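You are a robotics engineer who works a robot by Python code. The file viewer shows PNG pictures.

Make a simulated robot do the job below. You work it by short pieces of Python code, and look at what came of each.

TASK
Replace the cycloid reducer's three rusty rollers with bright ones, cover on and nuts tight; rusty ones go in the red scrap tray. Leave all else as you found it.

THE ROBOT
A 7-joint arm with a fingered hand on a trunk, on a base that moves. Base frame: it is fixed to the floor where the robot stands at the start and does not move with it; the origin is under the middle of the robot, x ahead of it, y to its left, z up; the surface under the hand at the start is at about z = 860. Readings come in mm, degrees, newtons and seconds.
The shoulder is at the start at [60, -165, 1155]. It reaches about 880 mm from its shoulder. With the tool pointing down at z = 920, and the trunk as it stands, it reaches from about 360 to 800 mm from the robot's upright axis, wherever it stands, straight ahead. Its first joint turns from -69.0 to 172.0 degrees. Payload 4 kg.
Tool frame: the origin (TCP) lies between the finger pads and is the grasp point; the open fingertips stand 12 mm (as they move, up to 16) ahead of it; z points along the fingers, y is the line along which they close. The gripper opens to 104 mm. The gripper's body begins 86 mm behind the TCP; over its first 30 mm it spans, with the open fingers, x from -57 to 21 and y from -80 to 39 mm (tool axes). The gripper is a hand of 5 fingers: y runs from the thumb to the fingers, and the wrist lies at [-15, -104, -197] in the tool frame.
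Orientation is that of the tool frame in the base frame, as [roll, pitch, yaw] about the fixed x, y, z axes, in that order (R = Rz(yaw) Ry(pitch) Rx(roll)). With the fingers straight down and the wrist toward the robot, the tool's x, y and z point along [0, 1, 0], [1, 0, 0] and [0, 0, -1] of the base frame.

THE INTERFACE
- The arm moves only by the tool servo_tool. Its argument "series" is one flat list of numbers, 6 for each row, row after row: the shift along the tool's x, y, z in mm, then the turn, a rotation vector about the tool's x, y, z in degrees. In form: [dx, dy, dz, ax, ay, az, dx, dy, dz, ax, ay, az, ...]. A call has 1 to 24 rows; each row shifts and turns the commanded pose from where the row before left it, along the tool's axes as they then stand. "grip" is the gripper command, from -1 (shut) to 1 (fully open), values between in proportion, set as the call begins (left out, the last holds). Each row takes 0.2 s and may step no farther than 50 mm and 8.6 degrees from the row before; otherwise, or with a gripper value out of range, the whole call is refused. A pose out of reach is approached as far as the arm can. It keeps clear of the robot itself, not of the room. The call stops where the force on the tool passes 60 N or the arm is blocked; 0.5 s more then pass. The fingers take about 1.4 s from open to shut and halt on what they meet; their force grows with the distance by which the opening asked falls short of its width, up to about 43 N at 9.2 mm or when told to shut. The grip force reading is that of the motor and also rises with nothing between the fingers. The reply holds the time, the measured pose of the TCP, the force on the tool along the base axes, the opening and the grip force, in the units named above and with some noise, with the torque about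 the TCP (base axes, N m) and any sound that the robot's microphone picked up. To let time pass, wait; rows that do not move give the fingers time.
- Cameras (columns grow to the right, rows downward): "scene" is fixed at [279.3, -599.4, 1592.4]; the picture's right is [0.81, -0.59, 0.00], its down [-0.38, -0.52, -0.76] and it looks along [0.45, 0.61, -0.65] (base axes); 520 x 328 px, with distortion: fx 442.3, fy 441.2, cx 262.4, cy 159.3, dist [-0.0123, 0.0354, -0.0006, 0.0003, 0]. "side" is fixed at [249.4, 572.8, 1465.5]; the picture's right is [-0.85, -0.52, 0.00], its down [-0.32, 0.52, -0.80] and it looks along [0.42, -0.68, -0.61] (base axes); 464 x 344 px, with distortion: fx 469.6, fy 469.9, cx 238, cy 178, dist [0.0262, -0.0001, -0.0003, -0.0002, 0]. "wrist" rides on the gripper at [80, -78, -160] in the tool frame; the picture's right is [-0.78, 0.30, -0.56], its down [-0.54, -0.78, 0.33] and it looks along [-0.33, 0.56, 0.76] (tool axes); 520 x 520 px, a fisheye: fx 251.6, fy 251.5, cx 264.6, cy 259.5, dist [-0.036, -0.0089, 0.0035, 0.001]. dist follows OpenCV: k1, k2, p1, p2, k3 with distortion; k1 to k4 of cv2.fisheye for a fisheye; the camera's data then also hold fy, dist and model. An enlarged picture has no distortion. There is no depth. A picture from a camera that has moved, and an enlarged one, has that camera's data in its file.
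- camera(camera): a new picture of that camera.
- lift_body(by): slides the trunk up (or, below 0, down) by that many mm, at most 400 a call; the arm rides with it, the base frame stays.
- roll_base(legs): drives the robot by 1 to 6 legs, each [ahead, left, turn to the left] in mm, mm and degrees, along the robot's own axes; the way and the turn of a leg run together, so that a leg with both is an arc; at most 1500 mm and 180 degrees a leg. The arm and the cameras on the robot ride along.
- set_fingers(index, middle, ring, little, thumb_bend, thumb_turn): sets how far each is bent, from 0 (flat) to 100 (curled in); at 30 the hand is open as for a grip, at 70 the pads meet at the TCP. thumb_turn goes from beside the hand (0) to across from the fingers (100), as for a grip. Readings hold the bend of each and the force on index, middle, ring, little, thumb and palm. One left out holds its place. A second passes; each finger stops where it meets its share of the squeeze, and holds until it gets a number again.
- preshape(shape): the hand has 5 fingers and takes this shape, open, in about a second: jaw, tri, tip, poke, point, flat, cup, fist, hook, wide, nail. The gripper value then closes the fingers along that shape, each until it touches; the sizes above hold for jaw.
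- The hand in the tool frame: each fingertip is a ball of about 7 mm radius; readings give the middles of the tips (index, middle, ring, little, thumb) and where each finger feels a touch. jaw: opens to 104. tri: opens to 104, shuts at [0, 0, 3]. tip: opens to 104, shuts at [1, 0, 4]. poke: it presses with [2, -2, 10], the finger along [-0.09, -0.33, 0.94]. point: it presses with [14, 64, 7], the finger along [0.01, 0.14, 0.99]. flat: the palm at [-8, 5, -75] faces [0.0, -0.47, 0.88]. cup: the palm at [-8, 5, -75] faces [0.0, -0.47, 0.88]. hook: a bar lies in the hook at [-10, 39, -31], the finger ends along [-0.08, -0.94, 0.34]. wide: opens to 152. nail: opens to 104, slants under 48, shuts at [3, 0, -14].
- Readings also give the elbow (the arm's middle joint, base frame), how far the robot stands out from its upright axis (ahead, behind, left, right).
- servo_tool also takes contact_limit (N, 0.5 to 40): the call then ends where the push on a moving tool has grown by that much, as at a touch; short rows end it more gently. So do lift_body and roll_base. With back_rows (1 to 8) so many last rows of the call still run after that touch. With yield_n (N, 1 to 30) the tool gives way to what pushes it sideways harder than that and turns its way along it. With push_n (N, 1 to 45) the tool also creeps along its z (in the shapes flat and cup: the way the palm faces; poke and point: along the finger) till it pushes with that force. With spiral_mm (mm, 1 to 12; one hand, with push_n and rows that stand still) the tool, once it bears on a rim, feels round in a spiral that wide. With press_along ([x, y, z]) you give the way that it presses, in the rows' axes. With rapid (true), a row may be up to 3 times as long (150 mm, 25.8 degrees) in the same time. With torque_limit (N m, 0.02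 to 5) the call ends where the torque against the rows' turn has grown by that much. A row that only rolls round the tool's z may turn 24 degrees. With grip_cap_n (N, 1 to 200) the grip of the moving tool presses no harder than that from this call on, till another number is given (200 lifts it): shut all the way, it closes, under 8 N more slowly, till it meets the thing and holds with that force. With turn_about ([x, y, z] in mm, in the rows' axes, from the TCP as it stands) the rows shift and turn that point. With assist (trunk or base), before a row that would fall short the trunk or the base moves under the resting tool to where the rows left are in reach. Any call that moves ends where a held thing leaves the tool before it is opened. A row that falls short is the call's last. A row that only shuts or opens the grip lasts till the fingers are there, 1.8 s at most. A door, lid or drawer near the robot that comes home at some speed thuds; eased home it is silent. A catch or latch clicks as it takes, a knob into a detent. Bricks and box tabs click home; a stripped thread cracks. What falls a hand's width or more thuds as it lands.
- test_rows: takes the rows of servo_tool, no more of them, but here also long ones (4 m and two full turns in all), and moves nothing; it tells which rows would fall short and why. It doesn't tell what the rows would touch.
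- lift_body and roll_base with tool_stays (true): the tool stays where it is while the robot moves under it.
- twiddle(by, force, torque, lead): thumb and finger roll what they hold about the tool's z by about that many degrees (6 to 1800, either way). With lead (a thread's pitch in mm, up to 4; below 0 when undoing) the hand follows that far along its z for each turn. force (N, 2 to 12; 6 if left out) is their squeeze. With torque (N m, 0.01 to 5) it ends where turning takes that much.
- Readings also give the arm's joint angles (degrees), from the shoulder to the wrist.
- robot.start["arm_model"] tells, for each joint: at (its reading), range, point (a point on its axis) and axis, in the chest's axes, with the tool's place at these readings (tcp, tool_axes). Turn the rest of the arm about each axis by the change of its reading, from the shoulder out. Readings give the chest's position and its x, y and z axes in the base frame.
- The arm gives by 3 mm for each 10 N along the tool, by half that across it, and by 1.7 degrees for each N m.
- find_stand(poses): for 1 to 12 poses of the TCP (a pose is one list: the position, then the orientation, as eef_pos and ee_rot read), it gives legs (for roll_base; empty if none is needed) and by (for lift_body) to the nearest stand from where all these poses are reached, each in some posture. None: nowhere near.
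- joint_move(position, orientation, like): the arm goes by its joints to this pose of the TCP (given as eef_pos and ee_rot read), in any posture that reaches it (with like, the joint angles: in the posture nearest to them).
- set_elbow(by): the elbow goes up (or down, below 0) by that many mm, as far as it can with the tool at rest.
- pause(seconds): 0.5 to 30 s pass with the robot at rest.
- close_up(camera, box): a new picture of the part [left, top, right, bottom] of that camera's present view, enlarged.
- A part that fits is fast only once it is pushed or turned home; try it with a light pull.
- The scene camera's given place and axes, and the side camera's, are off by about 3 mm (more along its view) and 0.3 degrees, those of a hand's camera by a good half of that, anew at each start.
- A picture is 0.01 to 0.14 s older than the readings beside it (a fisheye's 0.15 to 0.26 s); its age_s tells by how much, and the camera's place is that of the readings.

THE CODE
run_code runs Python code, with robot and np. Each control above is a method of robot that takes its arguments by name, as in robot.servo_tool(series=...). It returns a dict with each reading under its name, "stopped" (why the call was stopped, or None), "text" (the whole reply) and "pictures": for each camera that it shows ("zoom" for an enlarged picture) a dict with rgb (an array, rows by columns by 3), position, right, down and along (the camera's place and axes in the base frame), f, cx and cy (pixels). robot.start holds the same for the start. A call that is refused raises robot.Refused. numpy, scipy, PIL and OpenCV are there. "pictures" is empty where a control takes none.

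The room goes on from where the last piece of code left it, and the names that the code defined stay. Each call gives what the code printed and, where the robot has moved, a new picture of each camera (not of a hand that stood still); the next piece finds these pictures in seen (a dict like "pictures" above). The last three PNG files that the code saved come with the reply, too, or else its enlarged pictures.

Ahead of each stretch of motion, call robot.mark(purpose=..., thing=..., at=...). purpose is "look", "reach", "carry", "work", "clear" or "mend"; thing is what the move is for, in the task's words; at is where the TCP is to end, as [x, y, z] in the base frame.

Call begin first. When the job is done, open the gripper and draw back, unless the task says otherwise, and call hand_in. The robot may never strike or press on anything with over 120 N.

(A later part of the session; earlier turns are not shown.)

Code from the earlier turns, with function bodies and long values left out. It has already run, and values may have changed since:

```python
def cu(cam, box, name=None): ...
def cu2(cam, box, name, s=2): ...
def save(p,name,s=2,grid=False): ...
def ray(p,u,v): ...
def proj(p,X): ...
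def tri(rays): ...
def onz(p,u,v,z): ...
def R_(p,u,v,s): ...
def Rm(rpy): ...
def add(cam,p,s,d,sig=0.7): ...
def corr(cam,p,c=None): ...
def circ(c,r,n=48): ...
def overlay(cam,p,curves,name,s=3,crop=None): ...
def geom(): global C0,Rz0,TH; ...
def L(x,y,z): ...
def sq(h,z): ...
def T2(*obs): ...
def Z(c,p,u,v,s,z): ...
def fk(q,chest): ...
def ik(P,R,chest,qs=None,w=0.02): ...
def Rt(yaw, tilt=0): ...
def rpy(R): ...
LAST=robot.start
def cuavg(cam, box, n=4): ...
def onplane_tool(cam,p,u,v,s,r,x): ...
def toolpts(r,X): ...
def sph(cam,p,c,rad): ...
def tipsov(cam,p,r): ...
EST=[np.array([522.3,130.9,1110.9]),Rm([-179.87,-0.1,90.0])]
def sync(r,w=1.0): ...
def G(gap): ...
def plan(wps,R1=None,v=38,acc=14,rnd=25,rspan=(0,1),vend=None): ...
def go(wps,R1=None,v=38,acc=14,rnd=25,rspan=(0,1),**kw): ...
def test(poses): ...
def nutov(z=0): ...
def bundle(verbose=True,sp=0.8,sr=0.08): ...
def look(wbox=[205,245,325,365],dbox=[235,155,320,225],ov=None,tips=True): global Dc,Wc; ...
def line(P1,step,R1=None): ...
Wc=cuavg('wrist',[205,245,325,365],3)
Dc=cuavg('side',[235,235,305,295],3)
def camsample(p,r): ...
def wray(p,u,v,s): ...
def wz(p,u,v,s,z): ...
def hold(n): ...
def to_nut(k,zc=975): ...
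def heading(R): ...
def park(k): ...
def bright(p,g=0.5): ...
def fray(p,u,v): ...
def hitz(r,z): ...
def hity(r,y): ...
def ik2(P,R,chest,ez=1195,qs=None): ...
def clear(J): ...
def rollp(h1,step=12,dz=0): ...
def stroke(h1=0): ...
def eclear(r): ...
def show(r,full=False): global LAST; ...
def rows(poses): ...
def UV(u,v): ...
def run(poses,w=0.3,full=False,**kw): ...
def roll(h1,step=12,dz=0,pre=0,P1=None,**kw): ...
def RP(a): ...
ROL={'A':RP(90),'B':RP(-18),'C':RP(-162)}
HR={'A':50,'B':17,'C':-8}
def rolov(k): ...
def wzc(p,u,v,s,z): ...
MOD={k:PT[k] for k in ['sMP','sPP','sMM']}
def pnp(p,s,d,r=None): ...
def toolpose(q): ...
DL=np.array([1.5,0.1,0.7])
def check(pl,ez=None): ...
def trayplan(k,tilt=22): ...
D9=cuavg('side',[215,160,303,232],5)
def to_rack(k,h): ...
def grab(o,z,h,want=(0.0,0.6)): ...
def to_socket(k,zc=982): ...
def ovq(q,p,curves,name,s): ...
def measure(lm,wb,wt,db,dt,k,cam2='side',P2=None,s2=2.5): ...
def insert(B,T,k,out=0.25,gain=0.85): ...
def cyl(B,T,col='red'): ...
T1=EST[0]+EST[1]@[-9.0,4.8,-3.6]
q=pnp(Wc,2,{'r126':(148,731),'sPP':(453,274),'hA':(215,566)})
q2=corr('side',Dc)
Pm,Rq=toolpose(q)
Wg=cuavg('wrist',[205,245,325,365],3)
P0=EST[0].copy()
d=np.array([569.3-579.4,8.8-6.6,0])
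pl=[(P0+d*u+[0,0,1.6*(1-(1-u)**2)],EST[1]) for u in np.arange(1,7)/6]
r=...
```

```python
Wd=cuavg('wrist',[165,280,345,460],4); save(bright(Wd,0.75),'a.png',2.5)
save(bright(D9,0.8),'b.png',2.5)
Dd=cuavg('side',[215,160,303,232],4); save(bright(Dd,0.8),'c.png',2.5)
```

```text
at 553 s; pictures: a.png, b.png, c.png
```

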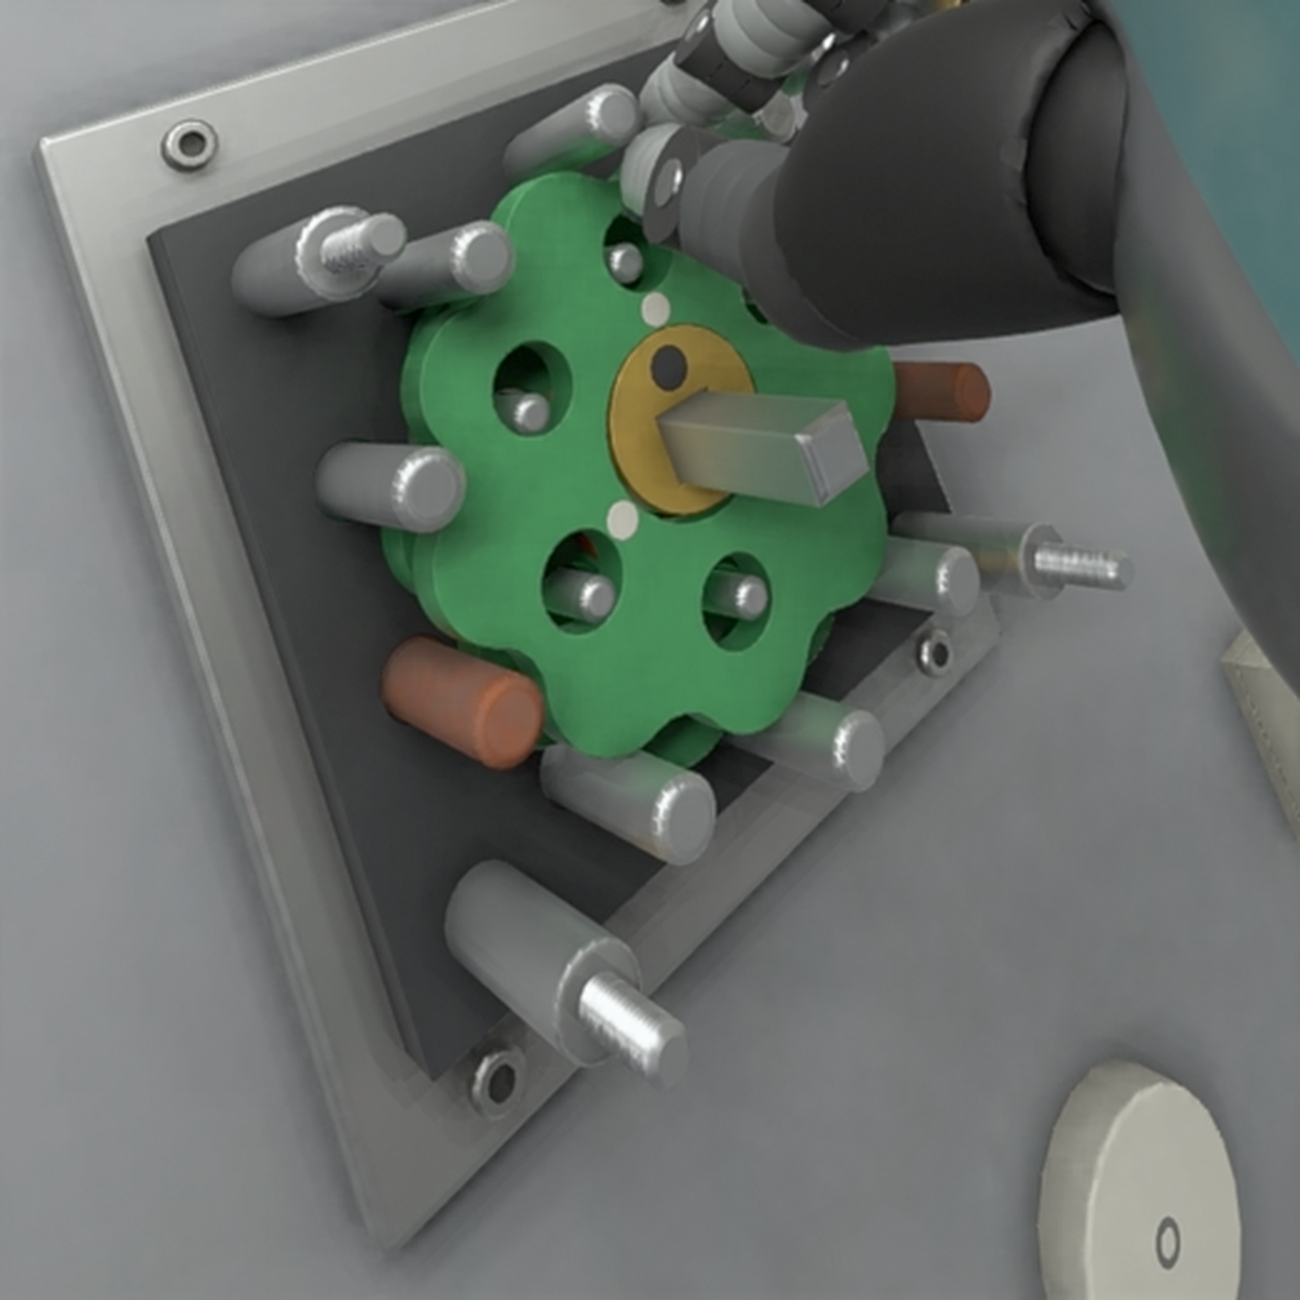

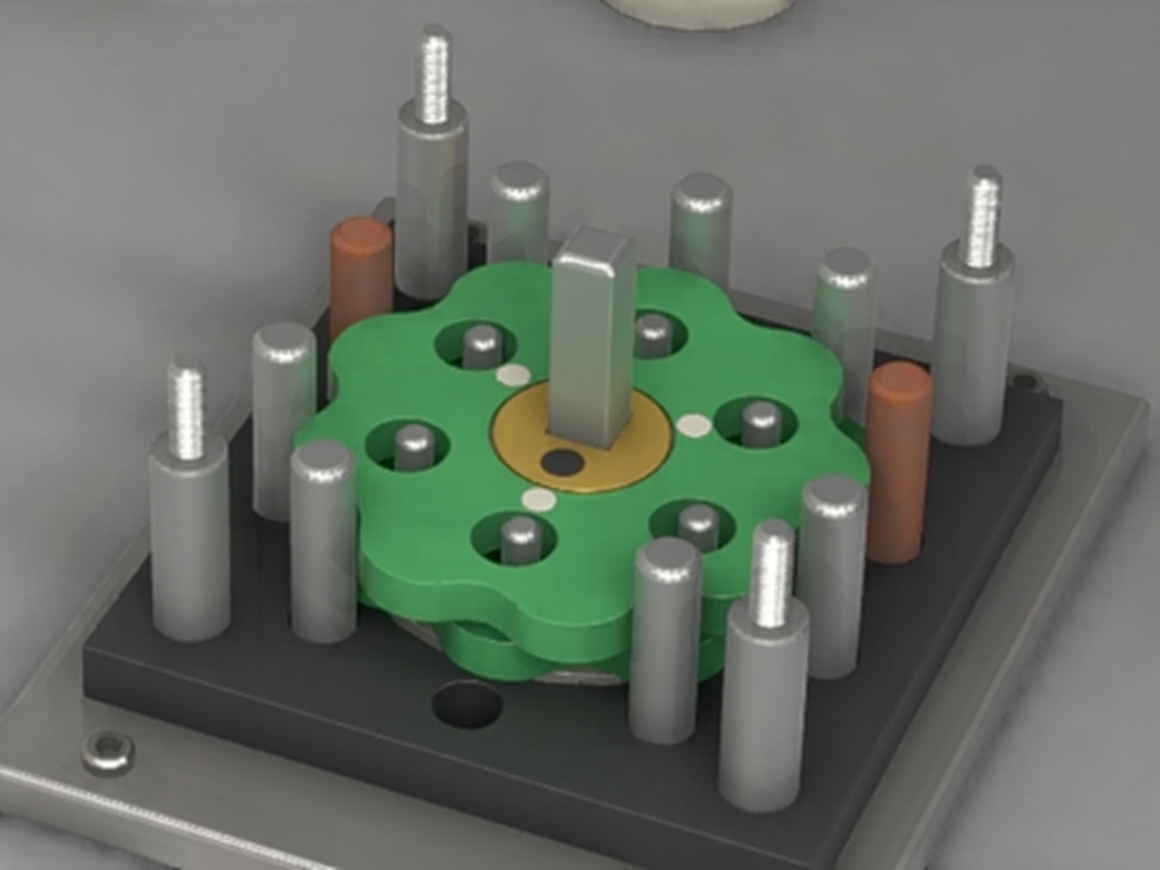

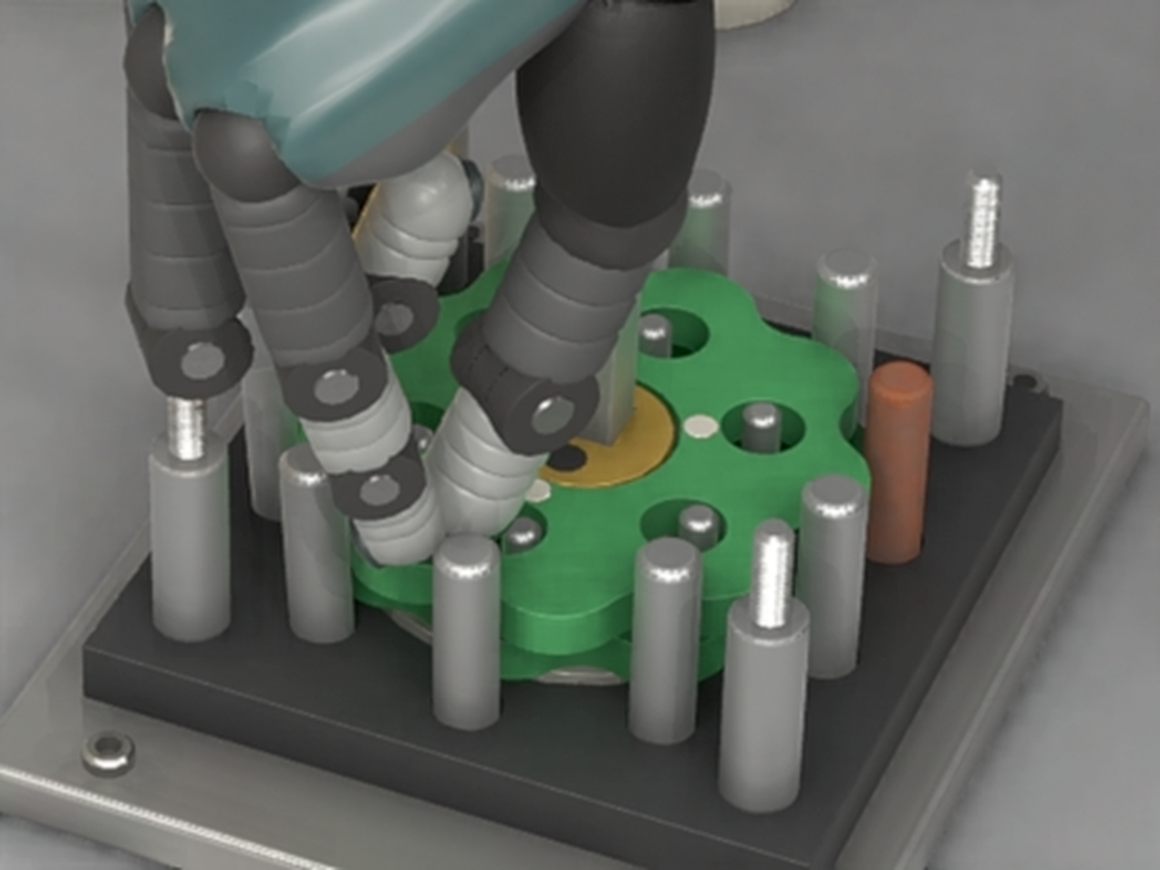

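```python
q=pnp(Wd,2.5,{'sMP':(192,144),'tMP':(385,235),'r126':(488,257),'r162':(435,489),'r-162':(515,719),'r-126':(691,816),'tMM':(675,1060),'sMM':(503,1080),'tPM':(1124,569)})
def qz(q,u,v,s,z): return onz(q,(u+.5)/s-.5,(v+.5)/s-.5,z)
print('shaft',qz(q,839,453,2.5,935.8)-MOD['shaft'])
for n,uv in [('r90',(616,111)),('r-18',(974,392)),('r-54',(960,579)),('r-90',(862,749))]: print(n,qz(q,*uv,2.5,913.7)-MOD[n])
print('A top',tri([R_(q,616,111,2.5),R_(corr('side',Dd),467,551,2.5)]))
print('dot now',qz(q,655,308,2.5,901),qz(q,622,520,2.5,901),'cam',qz(q,688,420,2.5,901),'black',qz(q,668,367,2.5,901))
q9=corr('side',D9)
print('before',qz(q9,538,500,2.5,901),qz(q9,693,425,2.5,901),'cam',qz(q9,582,435,2.5,901),'black',qz(q9,562,462,2.5,901))
print('now side',qz(corr('side',Dd),533,490,2.5,901),qz(corr('side',Dd),701,426,2.5,901))
print(toolpose(q)[0],EST[0])
```

```text
pnp [ 0.41 -1.08  1.15 -0.1   0.05  0.14] res [ 0.8 -0.6  2.4  0.9 -0.6 -0.3 -0.8 -0.3 -1.   0.2 -1.5  0.2  0.6 -1.5  0.1  1.2  0.8  0.2]
shaft [ 0.96 -3.74 -0.1 ]
r90 [-0.33  2.96  0.  ]
r-18 [ 2.88 -2.77  0.  ]
r-54 [ 1.66 -1.45  0.  ]
r-90 [ 0.83 -0.9   0.  ]
A top (array([568.36,  11.37, 914.51]), [np.float64(0.09186634776007833), np.float64(0.09186634776047839)])
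dot now [574.51 -20.07 901.  ] [559.82 -47.35 901.  ] cam [575.29 -38.09 901.  ] black [574.13 -29.38 901.  ]
before [572.82 -18.43 901.  ] [561.18 -46.93 901.  ] cam [574.79 -35.71 901.  ] black [574.2  -28.33 901.  ]
now side [574.67 -20.11 901.  ] [559.99 -47.36 901.  ]
[580.88   5.35 917.29] [581.46   5.47 917.19]
at 553 s; pictures: none, as the robot has not moved
```

```python
cs=np.array([qz(q,*uv,2.5,935) for uv in [(842,400),(869,464),(825,507),(795,438)]]); print(cs,[np.degrees(np.arctan2(*(cs[(i+1)%4]-cs[i])[1::-1]))%90 for i in range(4)])
SH=MOD['shaft']+[1.0,-3.75,0]+DL; P=EST[0].copy()
hs=np.mean([np.degrees(np.arctan2(*(cs[(i+1)%4]-cs[i])[1::-1]))%90 for i in range(4)]); print(hs)
Rs=Rt(hs); Tg=SH-Rs@[0.5,0,0]
robot.mark(purpose='mend',thing='input shaft pushed aslant',at=[float(Tg[0]),float(Tg[1]),935.5])
r=go([[P[0]+1,P[1],962],[Tg[0],Tg[1],962],[Tg[0],Tg[1],935.6]],Rs,v=16,acc=8,rnd=[15,10],rspan=(0.3,0.8),grip=G(20))
look(wbox=[205,245,325,365],dbox=[215,160,303,232],ov=[circ(MOD['shaft'],8)],tips=False); camsample(Wc,LAST)
```

```text
[[580.07 -36.98 935.  ]
 [581.58 -46.25 935.  ]
 [572.25 -48.43 935.  ]
 [570.48 -38.77 935.  ]] [np.float64(9.268837307314044), np.float64(13.156241759088743), np.float64(10.391381052190042), np.float64(10.573563708010123)]
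10.847505956650739
t 556.3 pos [578.7, -43.7, 935.7] rot [-179.8, 0.1, 100.9] F [1.0, -0.4, 0.5] T [-0.02, -0.03, 0.0] gap 18.8 ff 0.0 0.1 clr 136 stop None []
    err [ 0.66 -0.44  0.1 ] [-0.14  0.18  0.05]
at 556 s; pictures: scene, wrist, side, a.png, b.png
```

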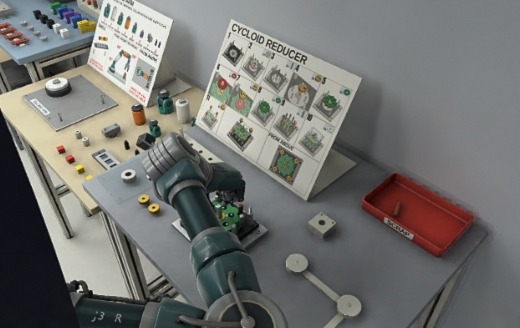

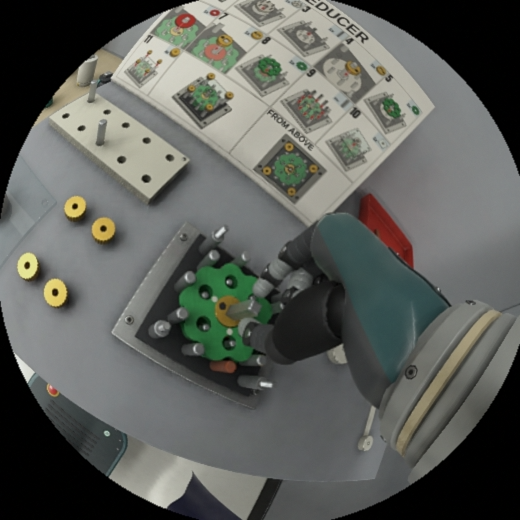

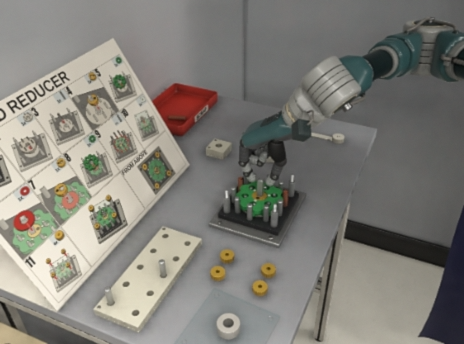

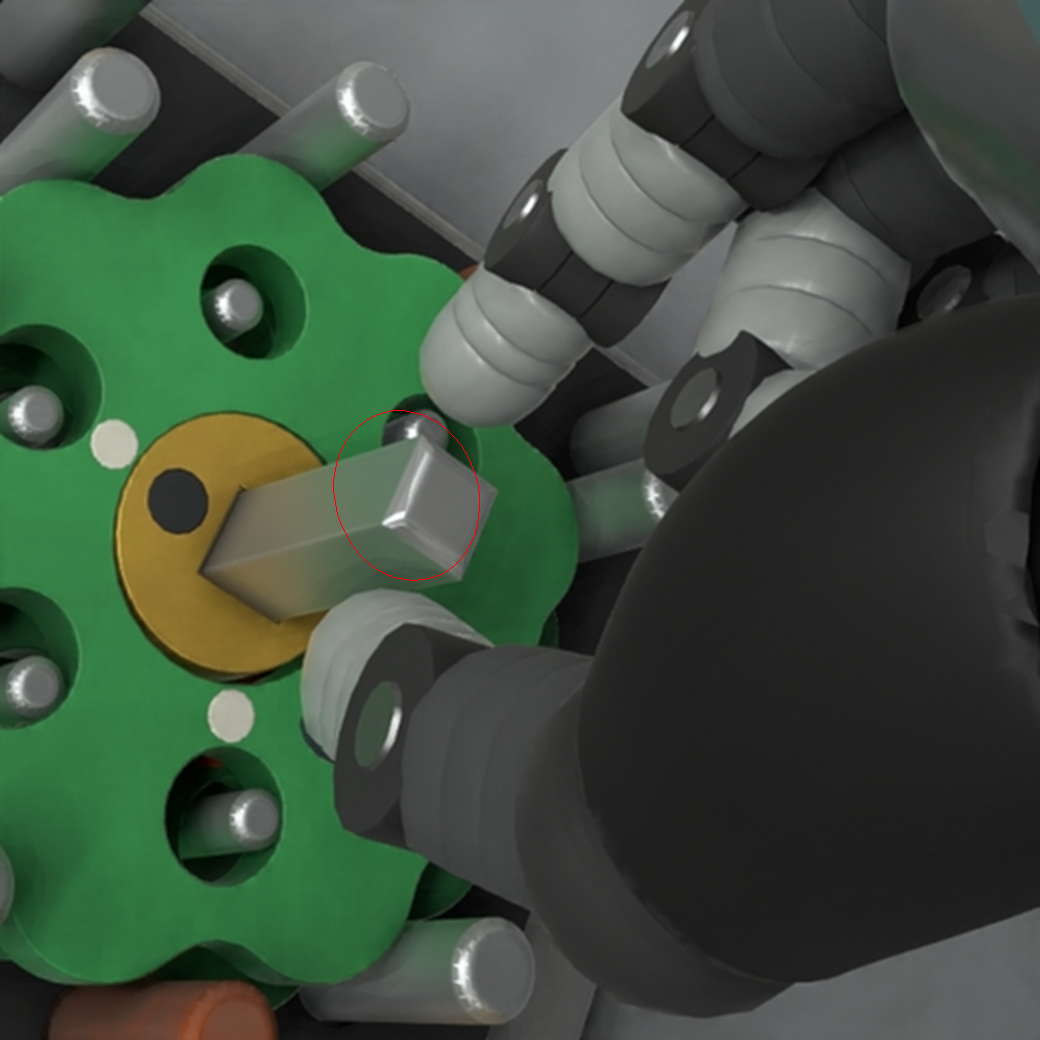

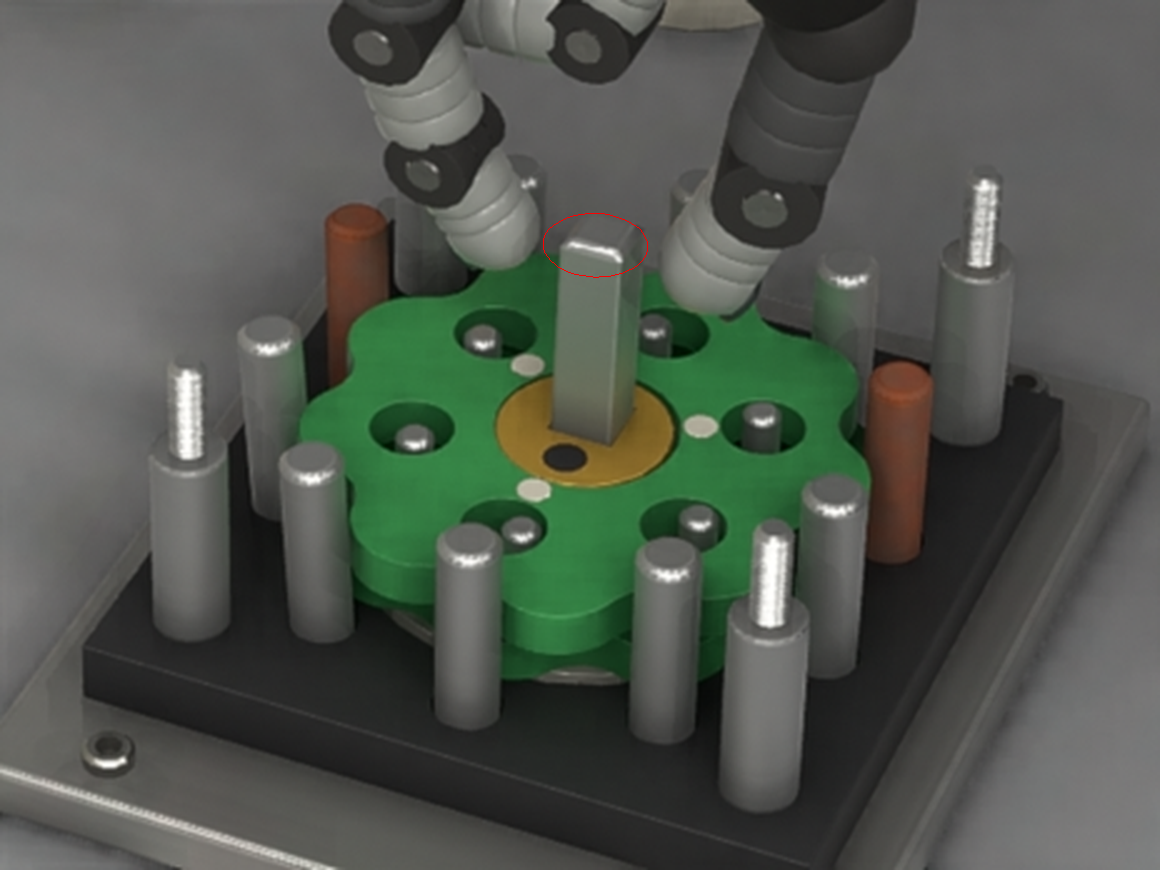

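```python
q=pnp(Wc,2,{'r-126':(502,970)}) if False else None
o=wzc(Wc,448,506,2,-0.8); print(o)
Wd=cuavg('wrist',[100,205,300,420],3); save(bright(Wd,0.75),'c.png',2.5)
```

```text
[ 2.18 -1.97 -0.8 ]
at 556 s; pictures: c.png
```

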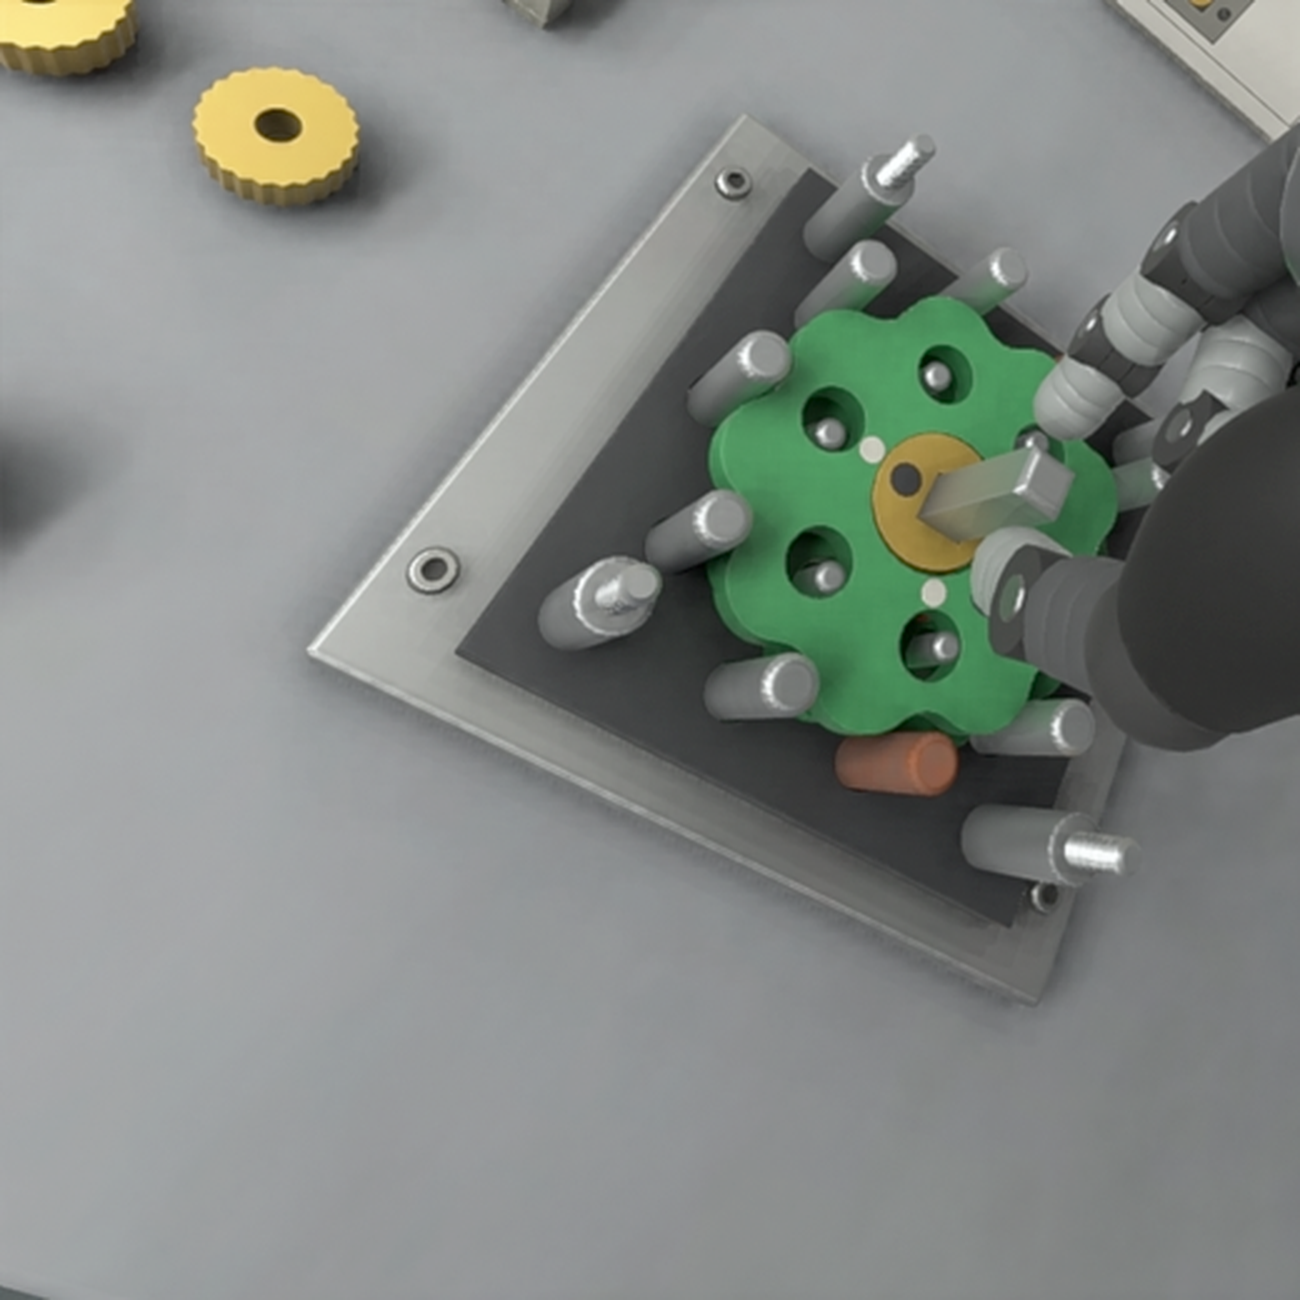

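```python
q=pnp(Wd,2.5,{'sMP':(433,568),'sPP':(735,180),'tMP':(642,581),'tPP':(924,146),'r126':(728,518),'r162':(794,684),'r-162':(937,763),'r-126':(1075,727),'tMM':(1131,856),'sMM':(1046,895)})
X,e=tri([R_(q,1050,486,2.5),R_(corr('side',Dc),603,234,2.5)]); print('shaft',X-MOD['shaft'],e, qz(q,1050,486,2.5,935.8)-MOD['shaft'])
Pm,Rq=toolpose(q); print(Pm,EST[0],Rq.T@(X-Pm))
print('A',tri([R_(q,768,354,2.5),R_(corr('side',Dc),470,540,2.5)])[0]-MOD['r90'])
```

```text
pnp [-0.95  0.54 -0.68 -0.02  0.08  0.04] res [ 0.5 -0.1  0.7  0.7  0.5  0.6  0.9 -1.  -1.4  0.  -1.  -0.2 -1.2 -0.2 -0.8 -0.2  0.3  0.2  1.5  0. ]
shaft [ 1.46 -5.15 -1.84] [np.float64(0.038368834389208135), np.float64(0.03836883438920361)] [ 0.46 -4.46 -0.1 ]
[577.56 -44.07 936.87] [578.24 -43.4  935.63] [-0.07 -0.68  2.82]
A [ 0.43 -0.06  0.29]
at 556 s; pictures: none, as the robot has not moved
```

```python
r=run(line(EST[0]+[-0.8,0.5,-1.0],2),grip=-1,grip_cap_n=6,w=0.1)
r=run(hold(1),grip=-1,w=0.1); print(r['fingertips'][0],r['fingertips'][4],r.get('touch'))
if r['finger forces'][0]>2 and r['finger forces'][4]>2:
    r=run(line(EST[0]+[-0.9,4.7,0],1.2),contact_limit=4,w=0.1); print(r['fingertips'][0],r['fingertips'][4],r.get('touch'))
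look(wbox=[205,245,325,365],dbox=[215,160,303,232],ov=[circ(MOD['shaft'],8)],tips=False); camsample(Wc,LAST)
```

```text
t 557.0 pos [577.4, -42.6, 934.5] rot [-179.8, 0.1, 100.9] F [-0.1, -1.0, 1.5] T [0.04, 0.02, -0.02] gap 0.0 ff 2.0 1.8 clr 136 stop None []
    err [-0.04  0.3  -0.13] [-0.1   0.12  0.04]
t 557.7 pos [577.4, -42.9, 934.1] rot [-179.8, 0.1, 100.9] F [-0.2, 0.4, -0.1] T [-0.02, -0.01, 0.02] gap 4.2 ff 6.1 5.9 clr 137 stop None []
    err [-0.03 -0.03 -0.52] [-0.09  0.11  0.03]
[1.3, 9.6, 4.0] [-0.1, -12.0, 3.1] [[0.7, 4.1, 3.6], None, None, None, [-0.3, -7.2, 4.1]]
t 558.8 pos [577.6, -37.9, 934.7] rot [-179.8, 0.2, 100.9] F [0.5, -1.4, -0.2] T [0.01, -0.02, -0.02] gap 4.0 ff 5.9 5.9 clr 141 stop None []
    err [1.07 0.27 0.13] [-0.18  0.08  0.03]
[1.7, 9.0, 5.0] [-0.1, -12.0, 3.1] [[2.2, 4.2, 4.7], None, None, None, [-0.4, -7.0, 3.0]]
at 559 s; pictures: scene, wrist, side, a.png, b.png
```

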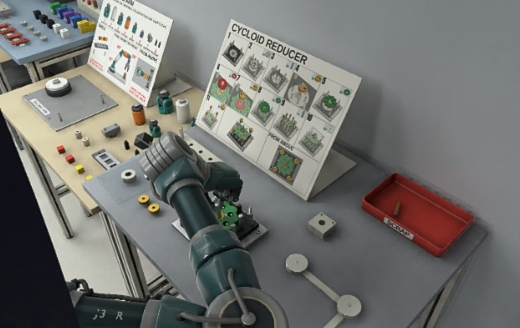

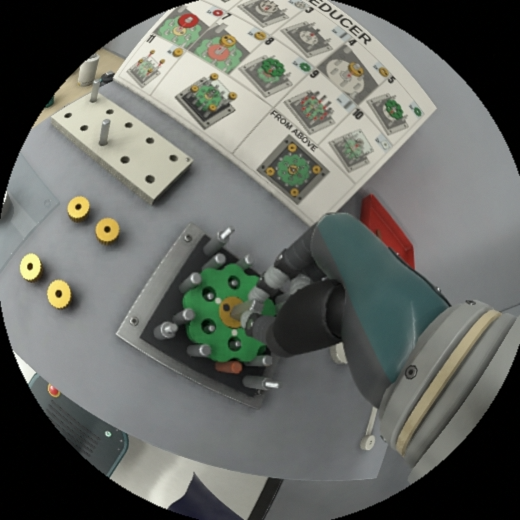

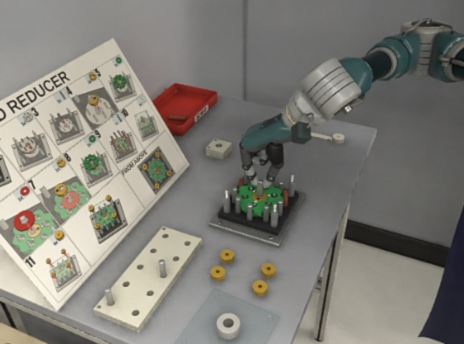

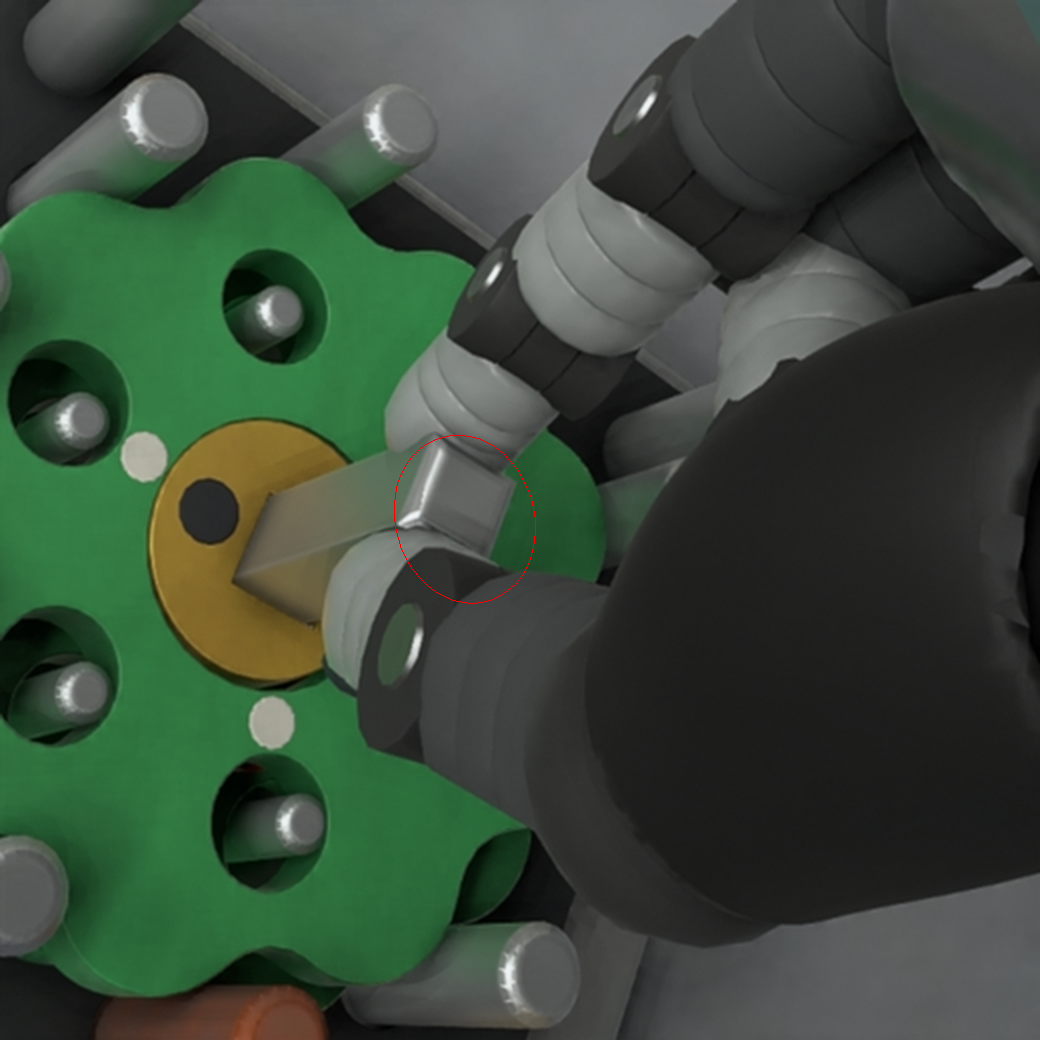

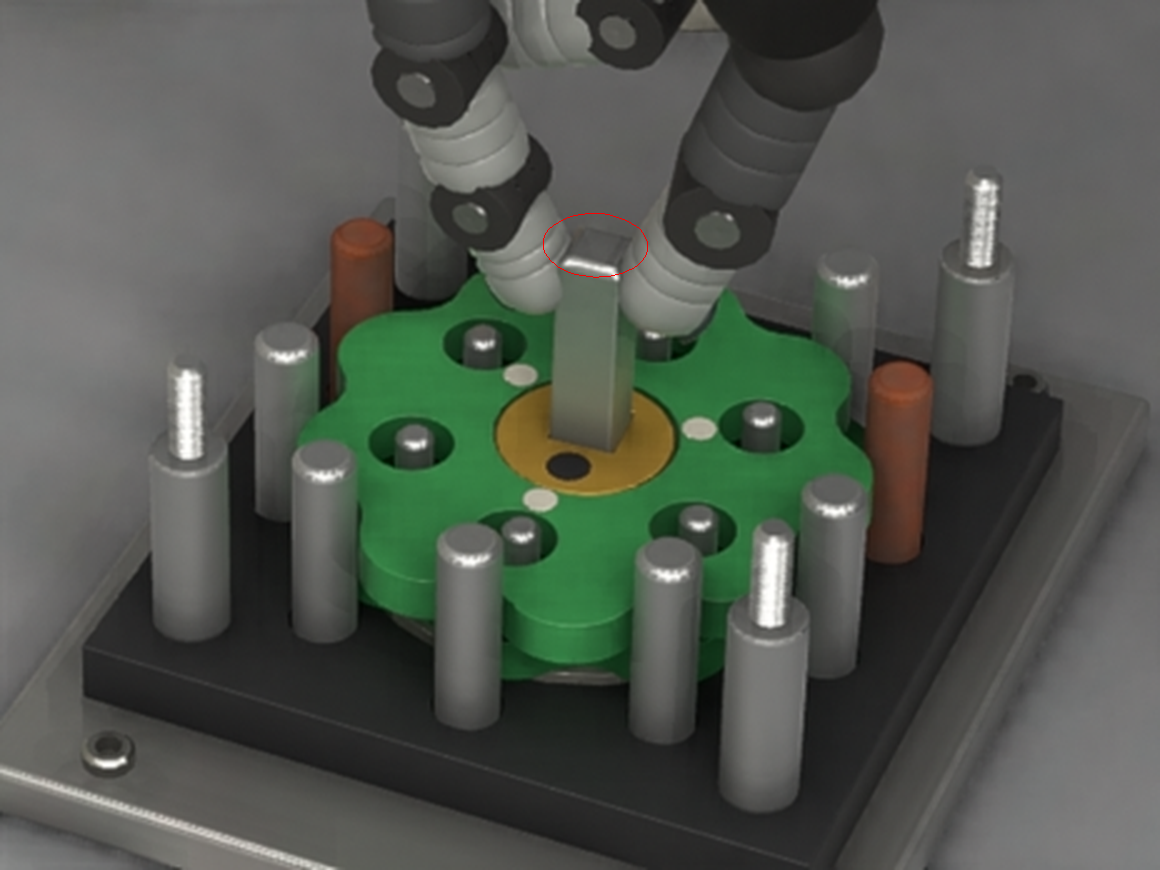

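```python
r=run(line(EST[0]+[0.6,-0.8,0],1.2),w=0.1)
run(hold(2),grip=G(20),w=0.1)
def to_roller(k,name,zc=958):
    P=EST[0].copy(); R=Rt(HR[k]); N=ROL[k]+DL-R@[0.6,0,0]
    robot.mark(purpose='reach',thing='rusty roller '+name,at=[float(N[0]),float(N[1]),914.8])
    pl=plan([[P[0],P[1],zc],[N[0],N[1],zc],[N[0],N[1],930]],R,v=22,acc=9,rnd=[12,12],rspan=(0.2,0.8)); check(pl)
    return run(pl)
r=to_roller('B','(far)')
look(wbox=[205,245,325,365],dbox=[205,150,293,222],ov=rolov('B')+[circ(MOD['shaft'],8)],tips=False); camsample(Wc,LAST)
```

```text
t 559.2 pos [577.8, -38.3, 934.5] rot [-179.9, 0.1, 100.9] F [-0.3, -0.2, 0.4] T [0.04, 0.03, -0.01] gap 4.0 ff 6.0 5.9 clr 140 stop None []
    err [ 0.56  0.64 -0.08] [-0.04 -0.01  0.03]
t 560.9 pos [577.5, -38.1, 935.9] rot [-179.8, 0.1, 100.9] F [-0.4, 0.9, -0.1] T [0.04, 0.01, -0.02] gap 18.9 ff 0.0 0.0 clr 140 stop None []
    err [0.21 0.78 1.33] [-0.06  0.09  0.02]
7 rows; clearance [139, 139, 136, 135, 135] max err 0.0 [  78.   44.  -81.  115. -128.   73. -123.]
t 562.7 pos [624.0, -48.9, 930.2] rot [179.9, 0.0, 107.2] F [-0.1, 0.6, -0.8] T [-0.04, 0.04, 0.0] gap 18.7 ff 0.1 0.0 clr 135 stop None []
    err [-0.3  -0.45  0.2 ] [ 0.03 -0.1   0.2 ]
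at 563 s; pictures: scene, wrist, side, a.png, b.png
```

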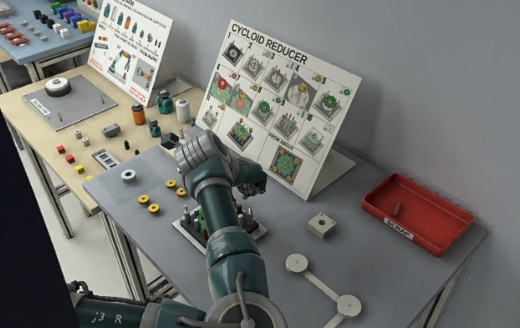

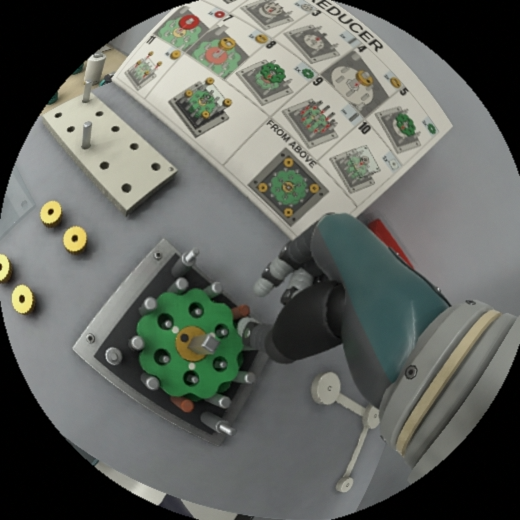

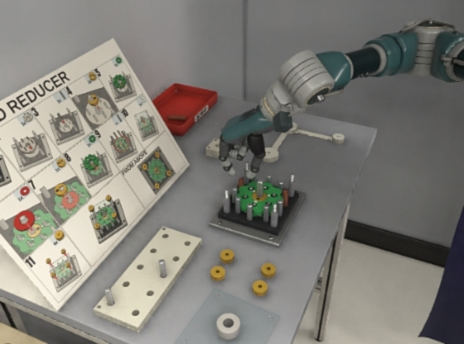

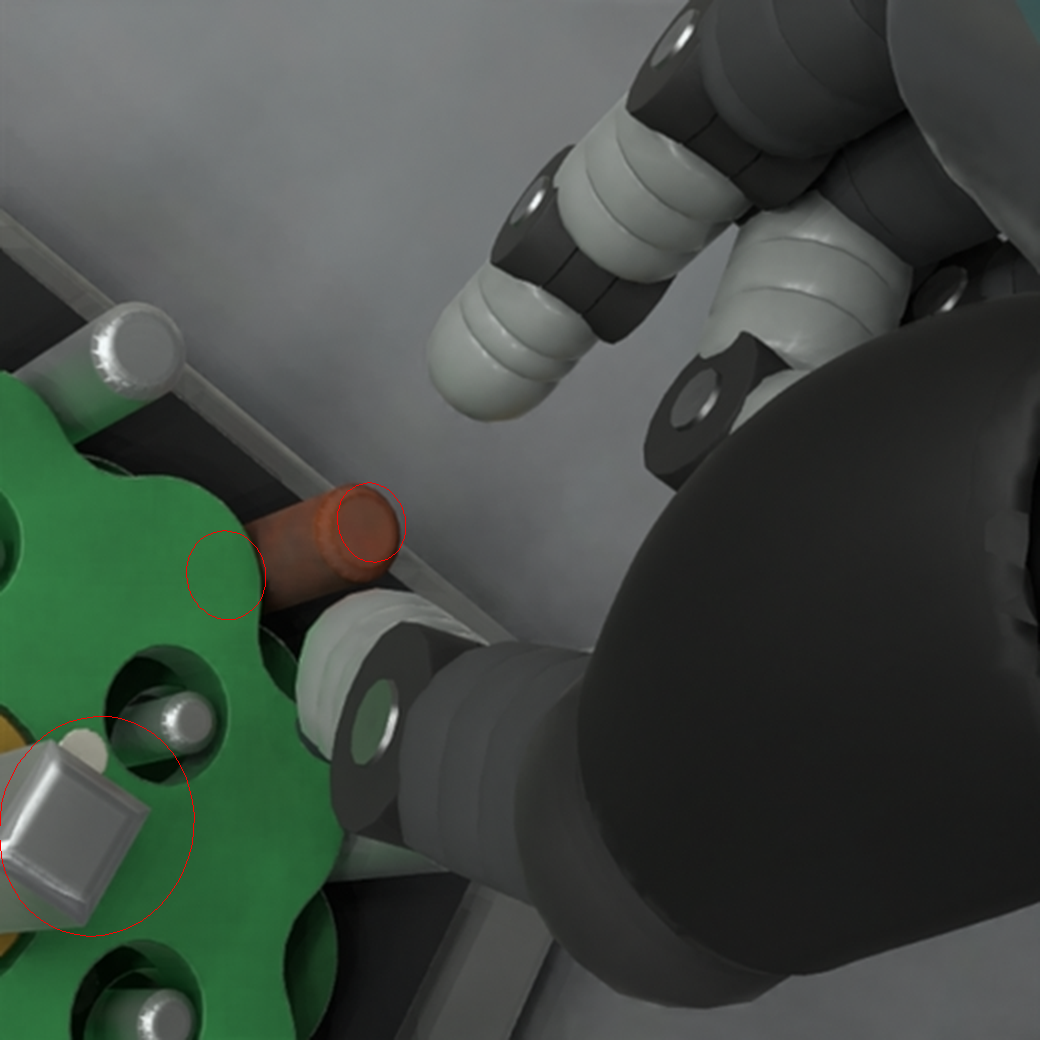

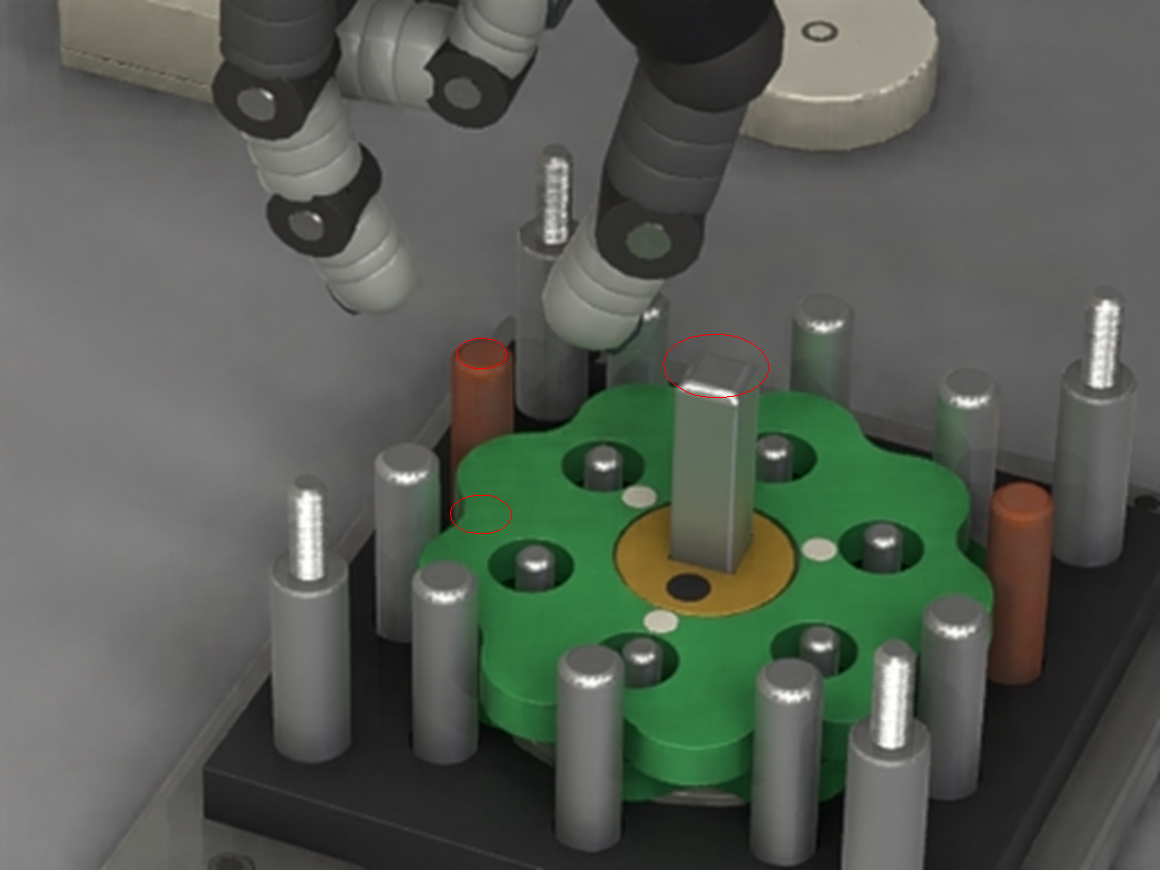

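```python
def grab(o,z,h,want=(0.6,0.0),f=6):
    T=EST[0]+EST[1]@[o[0]-want[0],o[1]-want[1],0]; T[2]=z
    r=run(line(T,4,Rt(h)),contact_limit=3,w=0.15)
    if not r['stopped']:
        r=run(hold(1),grip=-1,grip_cap_n=f,w=0.15); print(r['fingertips'][0],r['fingertips'][4],r.get('touch'))
    return r
def held(r): return r['finger forces'][0]>2 and r['finger forces'][4]>2 and not r['stopped']
o=wzc(Wc,364,528,2,15.7); print(o)
r=grab(o,914.8,17)
Wg=cuavg('wrist',[205,245,325,365],3); save(Wg,'c.png',2)
if held(r):
    robot.mark(purpose='carry',thing='rusty roller (far) to the scrap tray',at=[925,-262,907])
    r=run(line(EST[0]+[0,0,38],5),contact_limit=5); print(r['fingertips'][0],r['fingertips'][4],r.get('touch'))
look(wbox=[205,245,325,365],dbox=[205,150,293,222],ov=rolov('B'),tips=False); camsample(Wc,LAST)
```

```text
[ 2.19 -1.   15.7 ]
t 564.0 pos [621.7, -46.4, 915.2] rot [180.0, 0.0, 107.1] F [-0.1, 0.7, -0.2] T [-0.03, 0.0, -0.03] gap 18.7 ff 0.0 0.1 clr 136 stop None []
    err [-1.09  0.96  0.4 ] [-0.   0.   0.1]
t 565.3 pos [621.6, -45.9, 914.7] rot [179.9, -0.1, 106.7] F [-0.2, 1.2, 1.2] T [0.04, 0.03, -0.02] gap 5.6 ff 1.7 1.2 clr 136 stop None []
    err [-1.02  1.32 -0.16] [ 0.12 -0.07 -0.32]
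[0.9, 6.3, 3.0] [0.4, -10.2, 2.2] [[-3.0, 2.4, 4.3], None, None, None, [-1.9, -3.7, 3.2]]
at 565 s; pictures: scene, wrist, side, c.png, a.png, b.png
```

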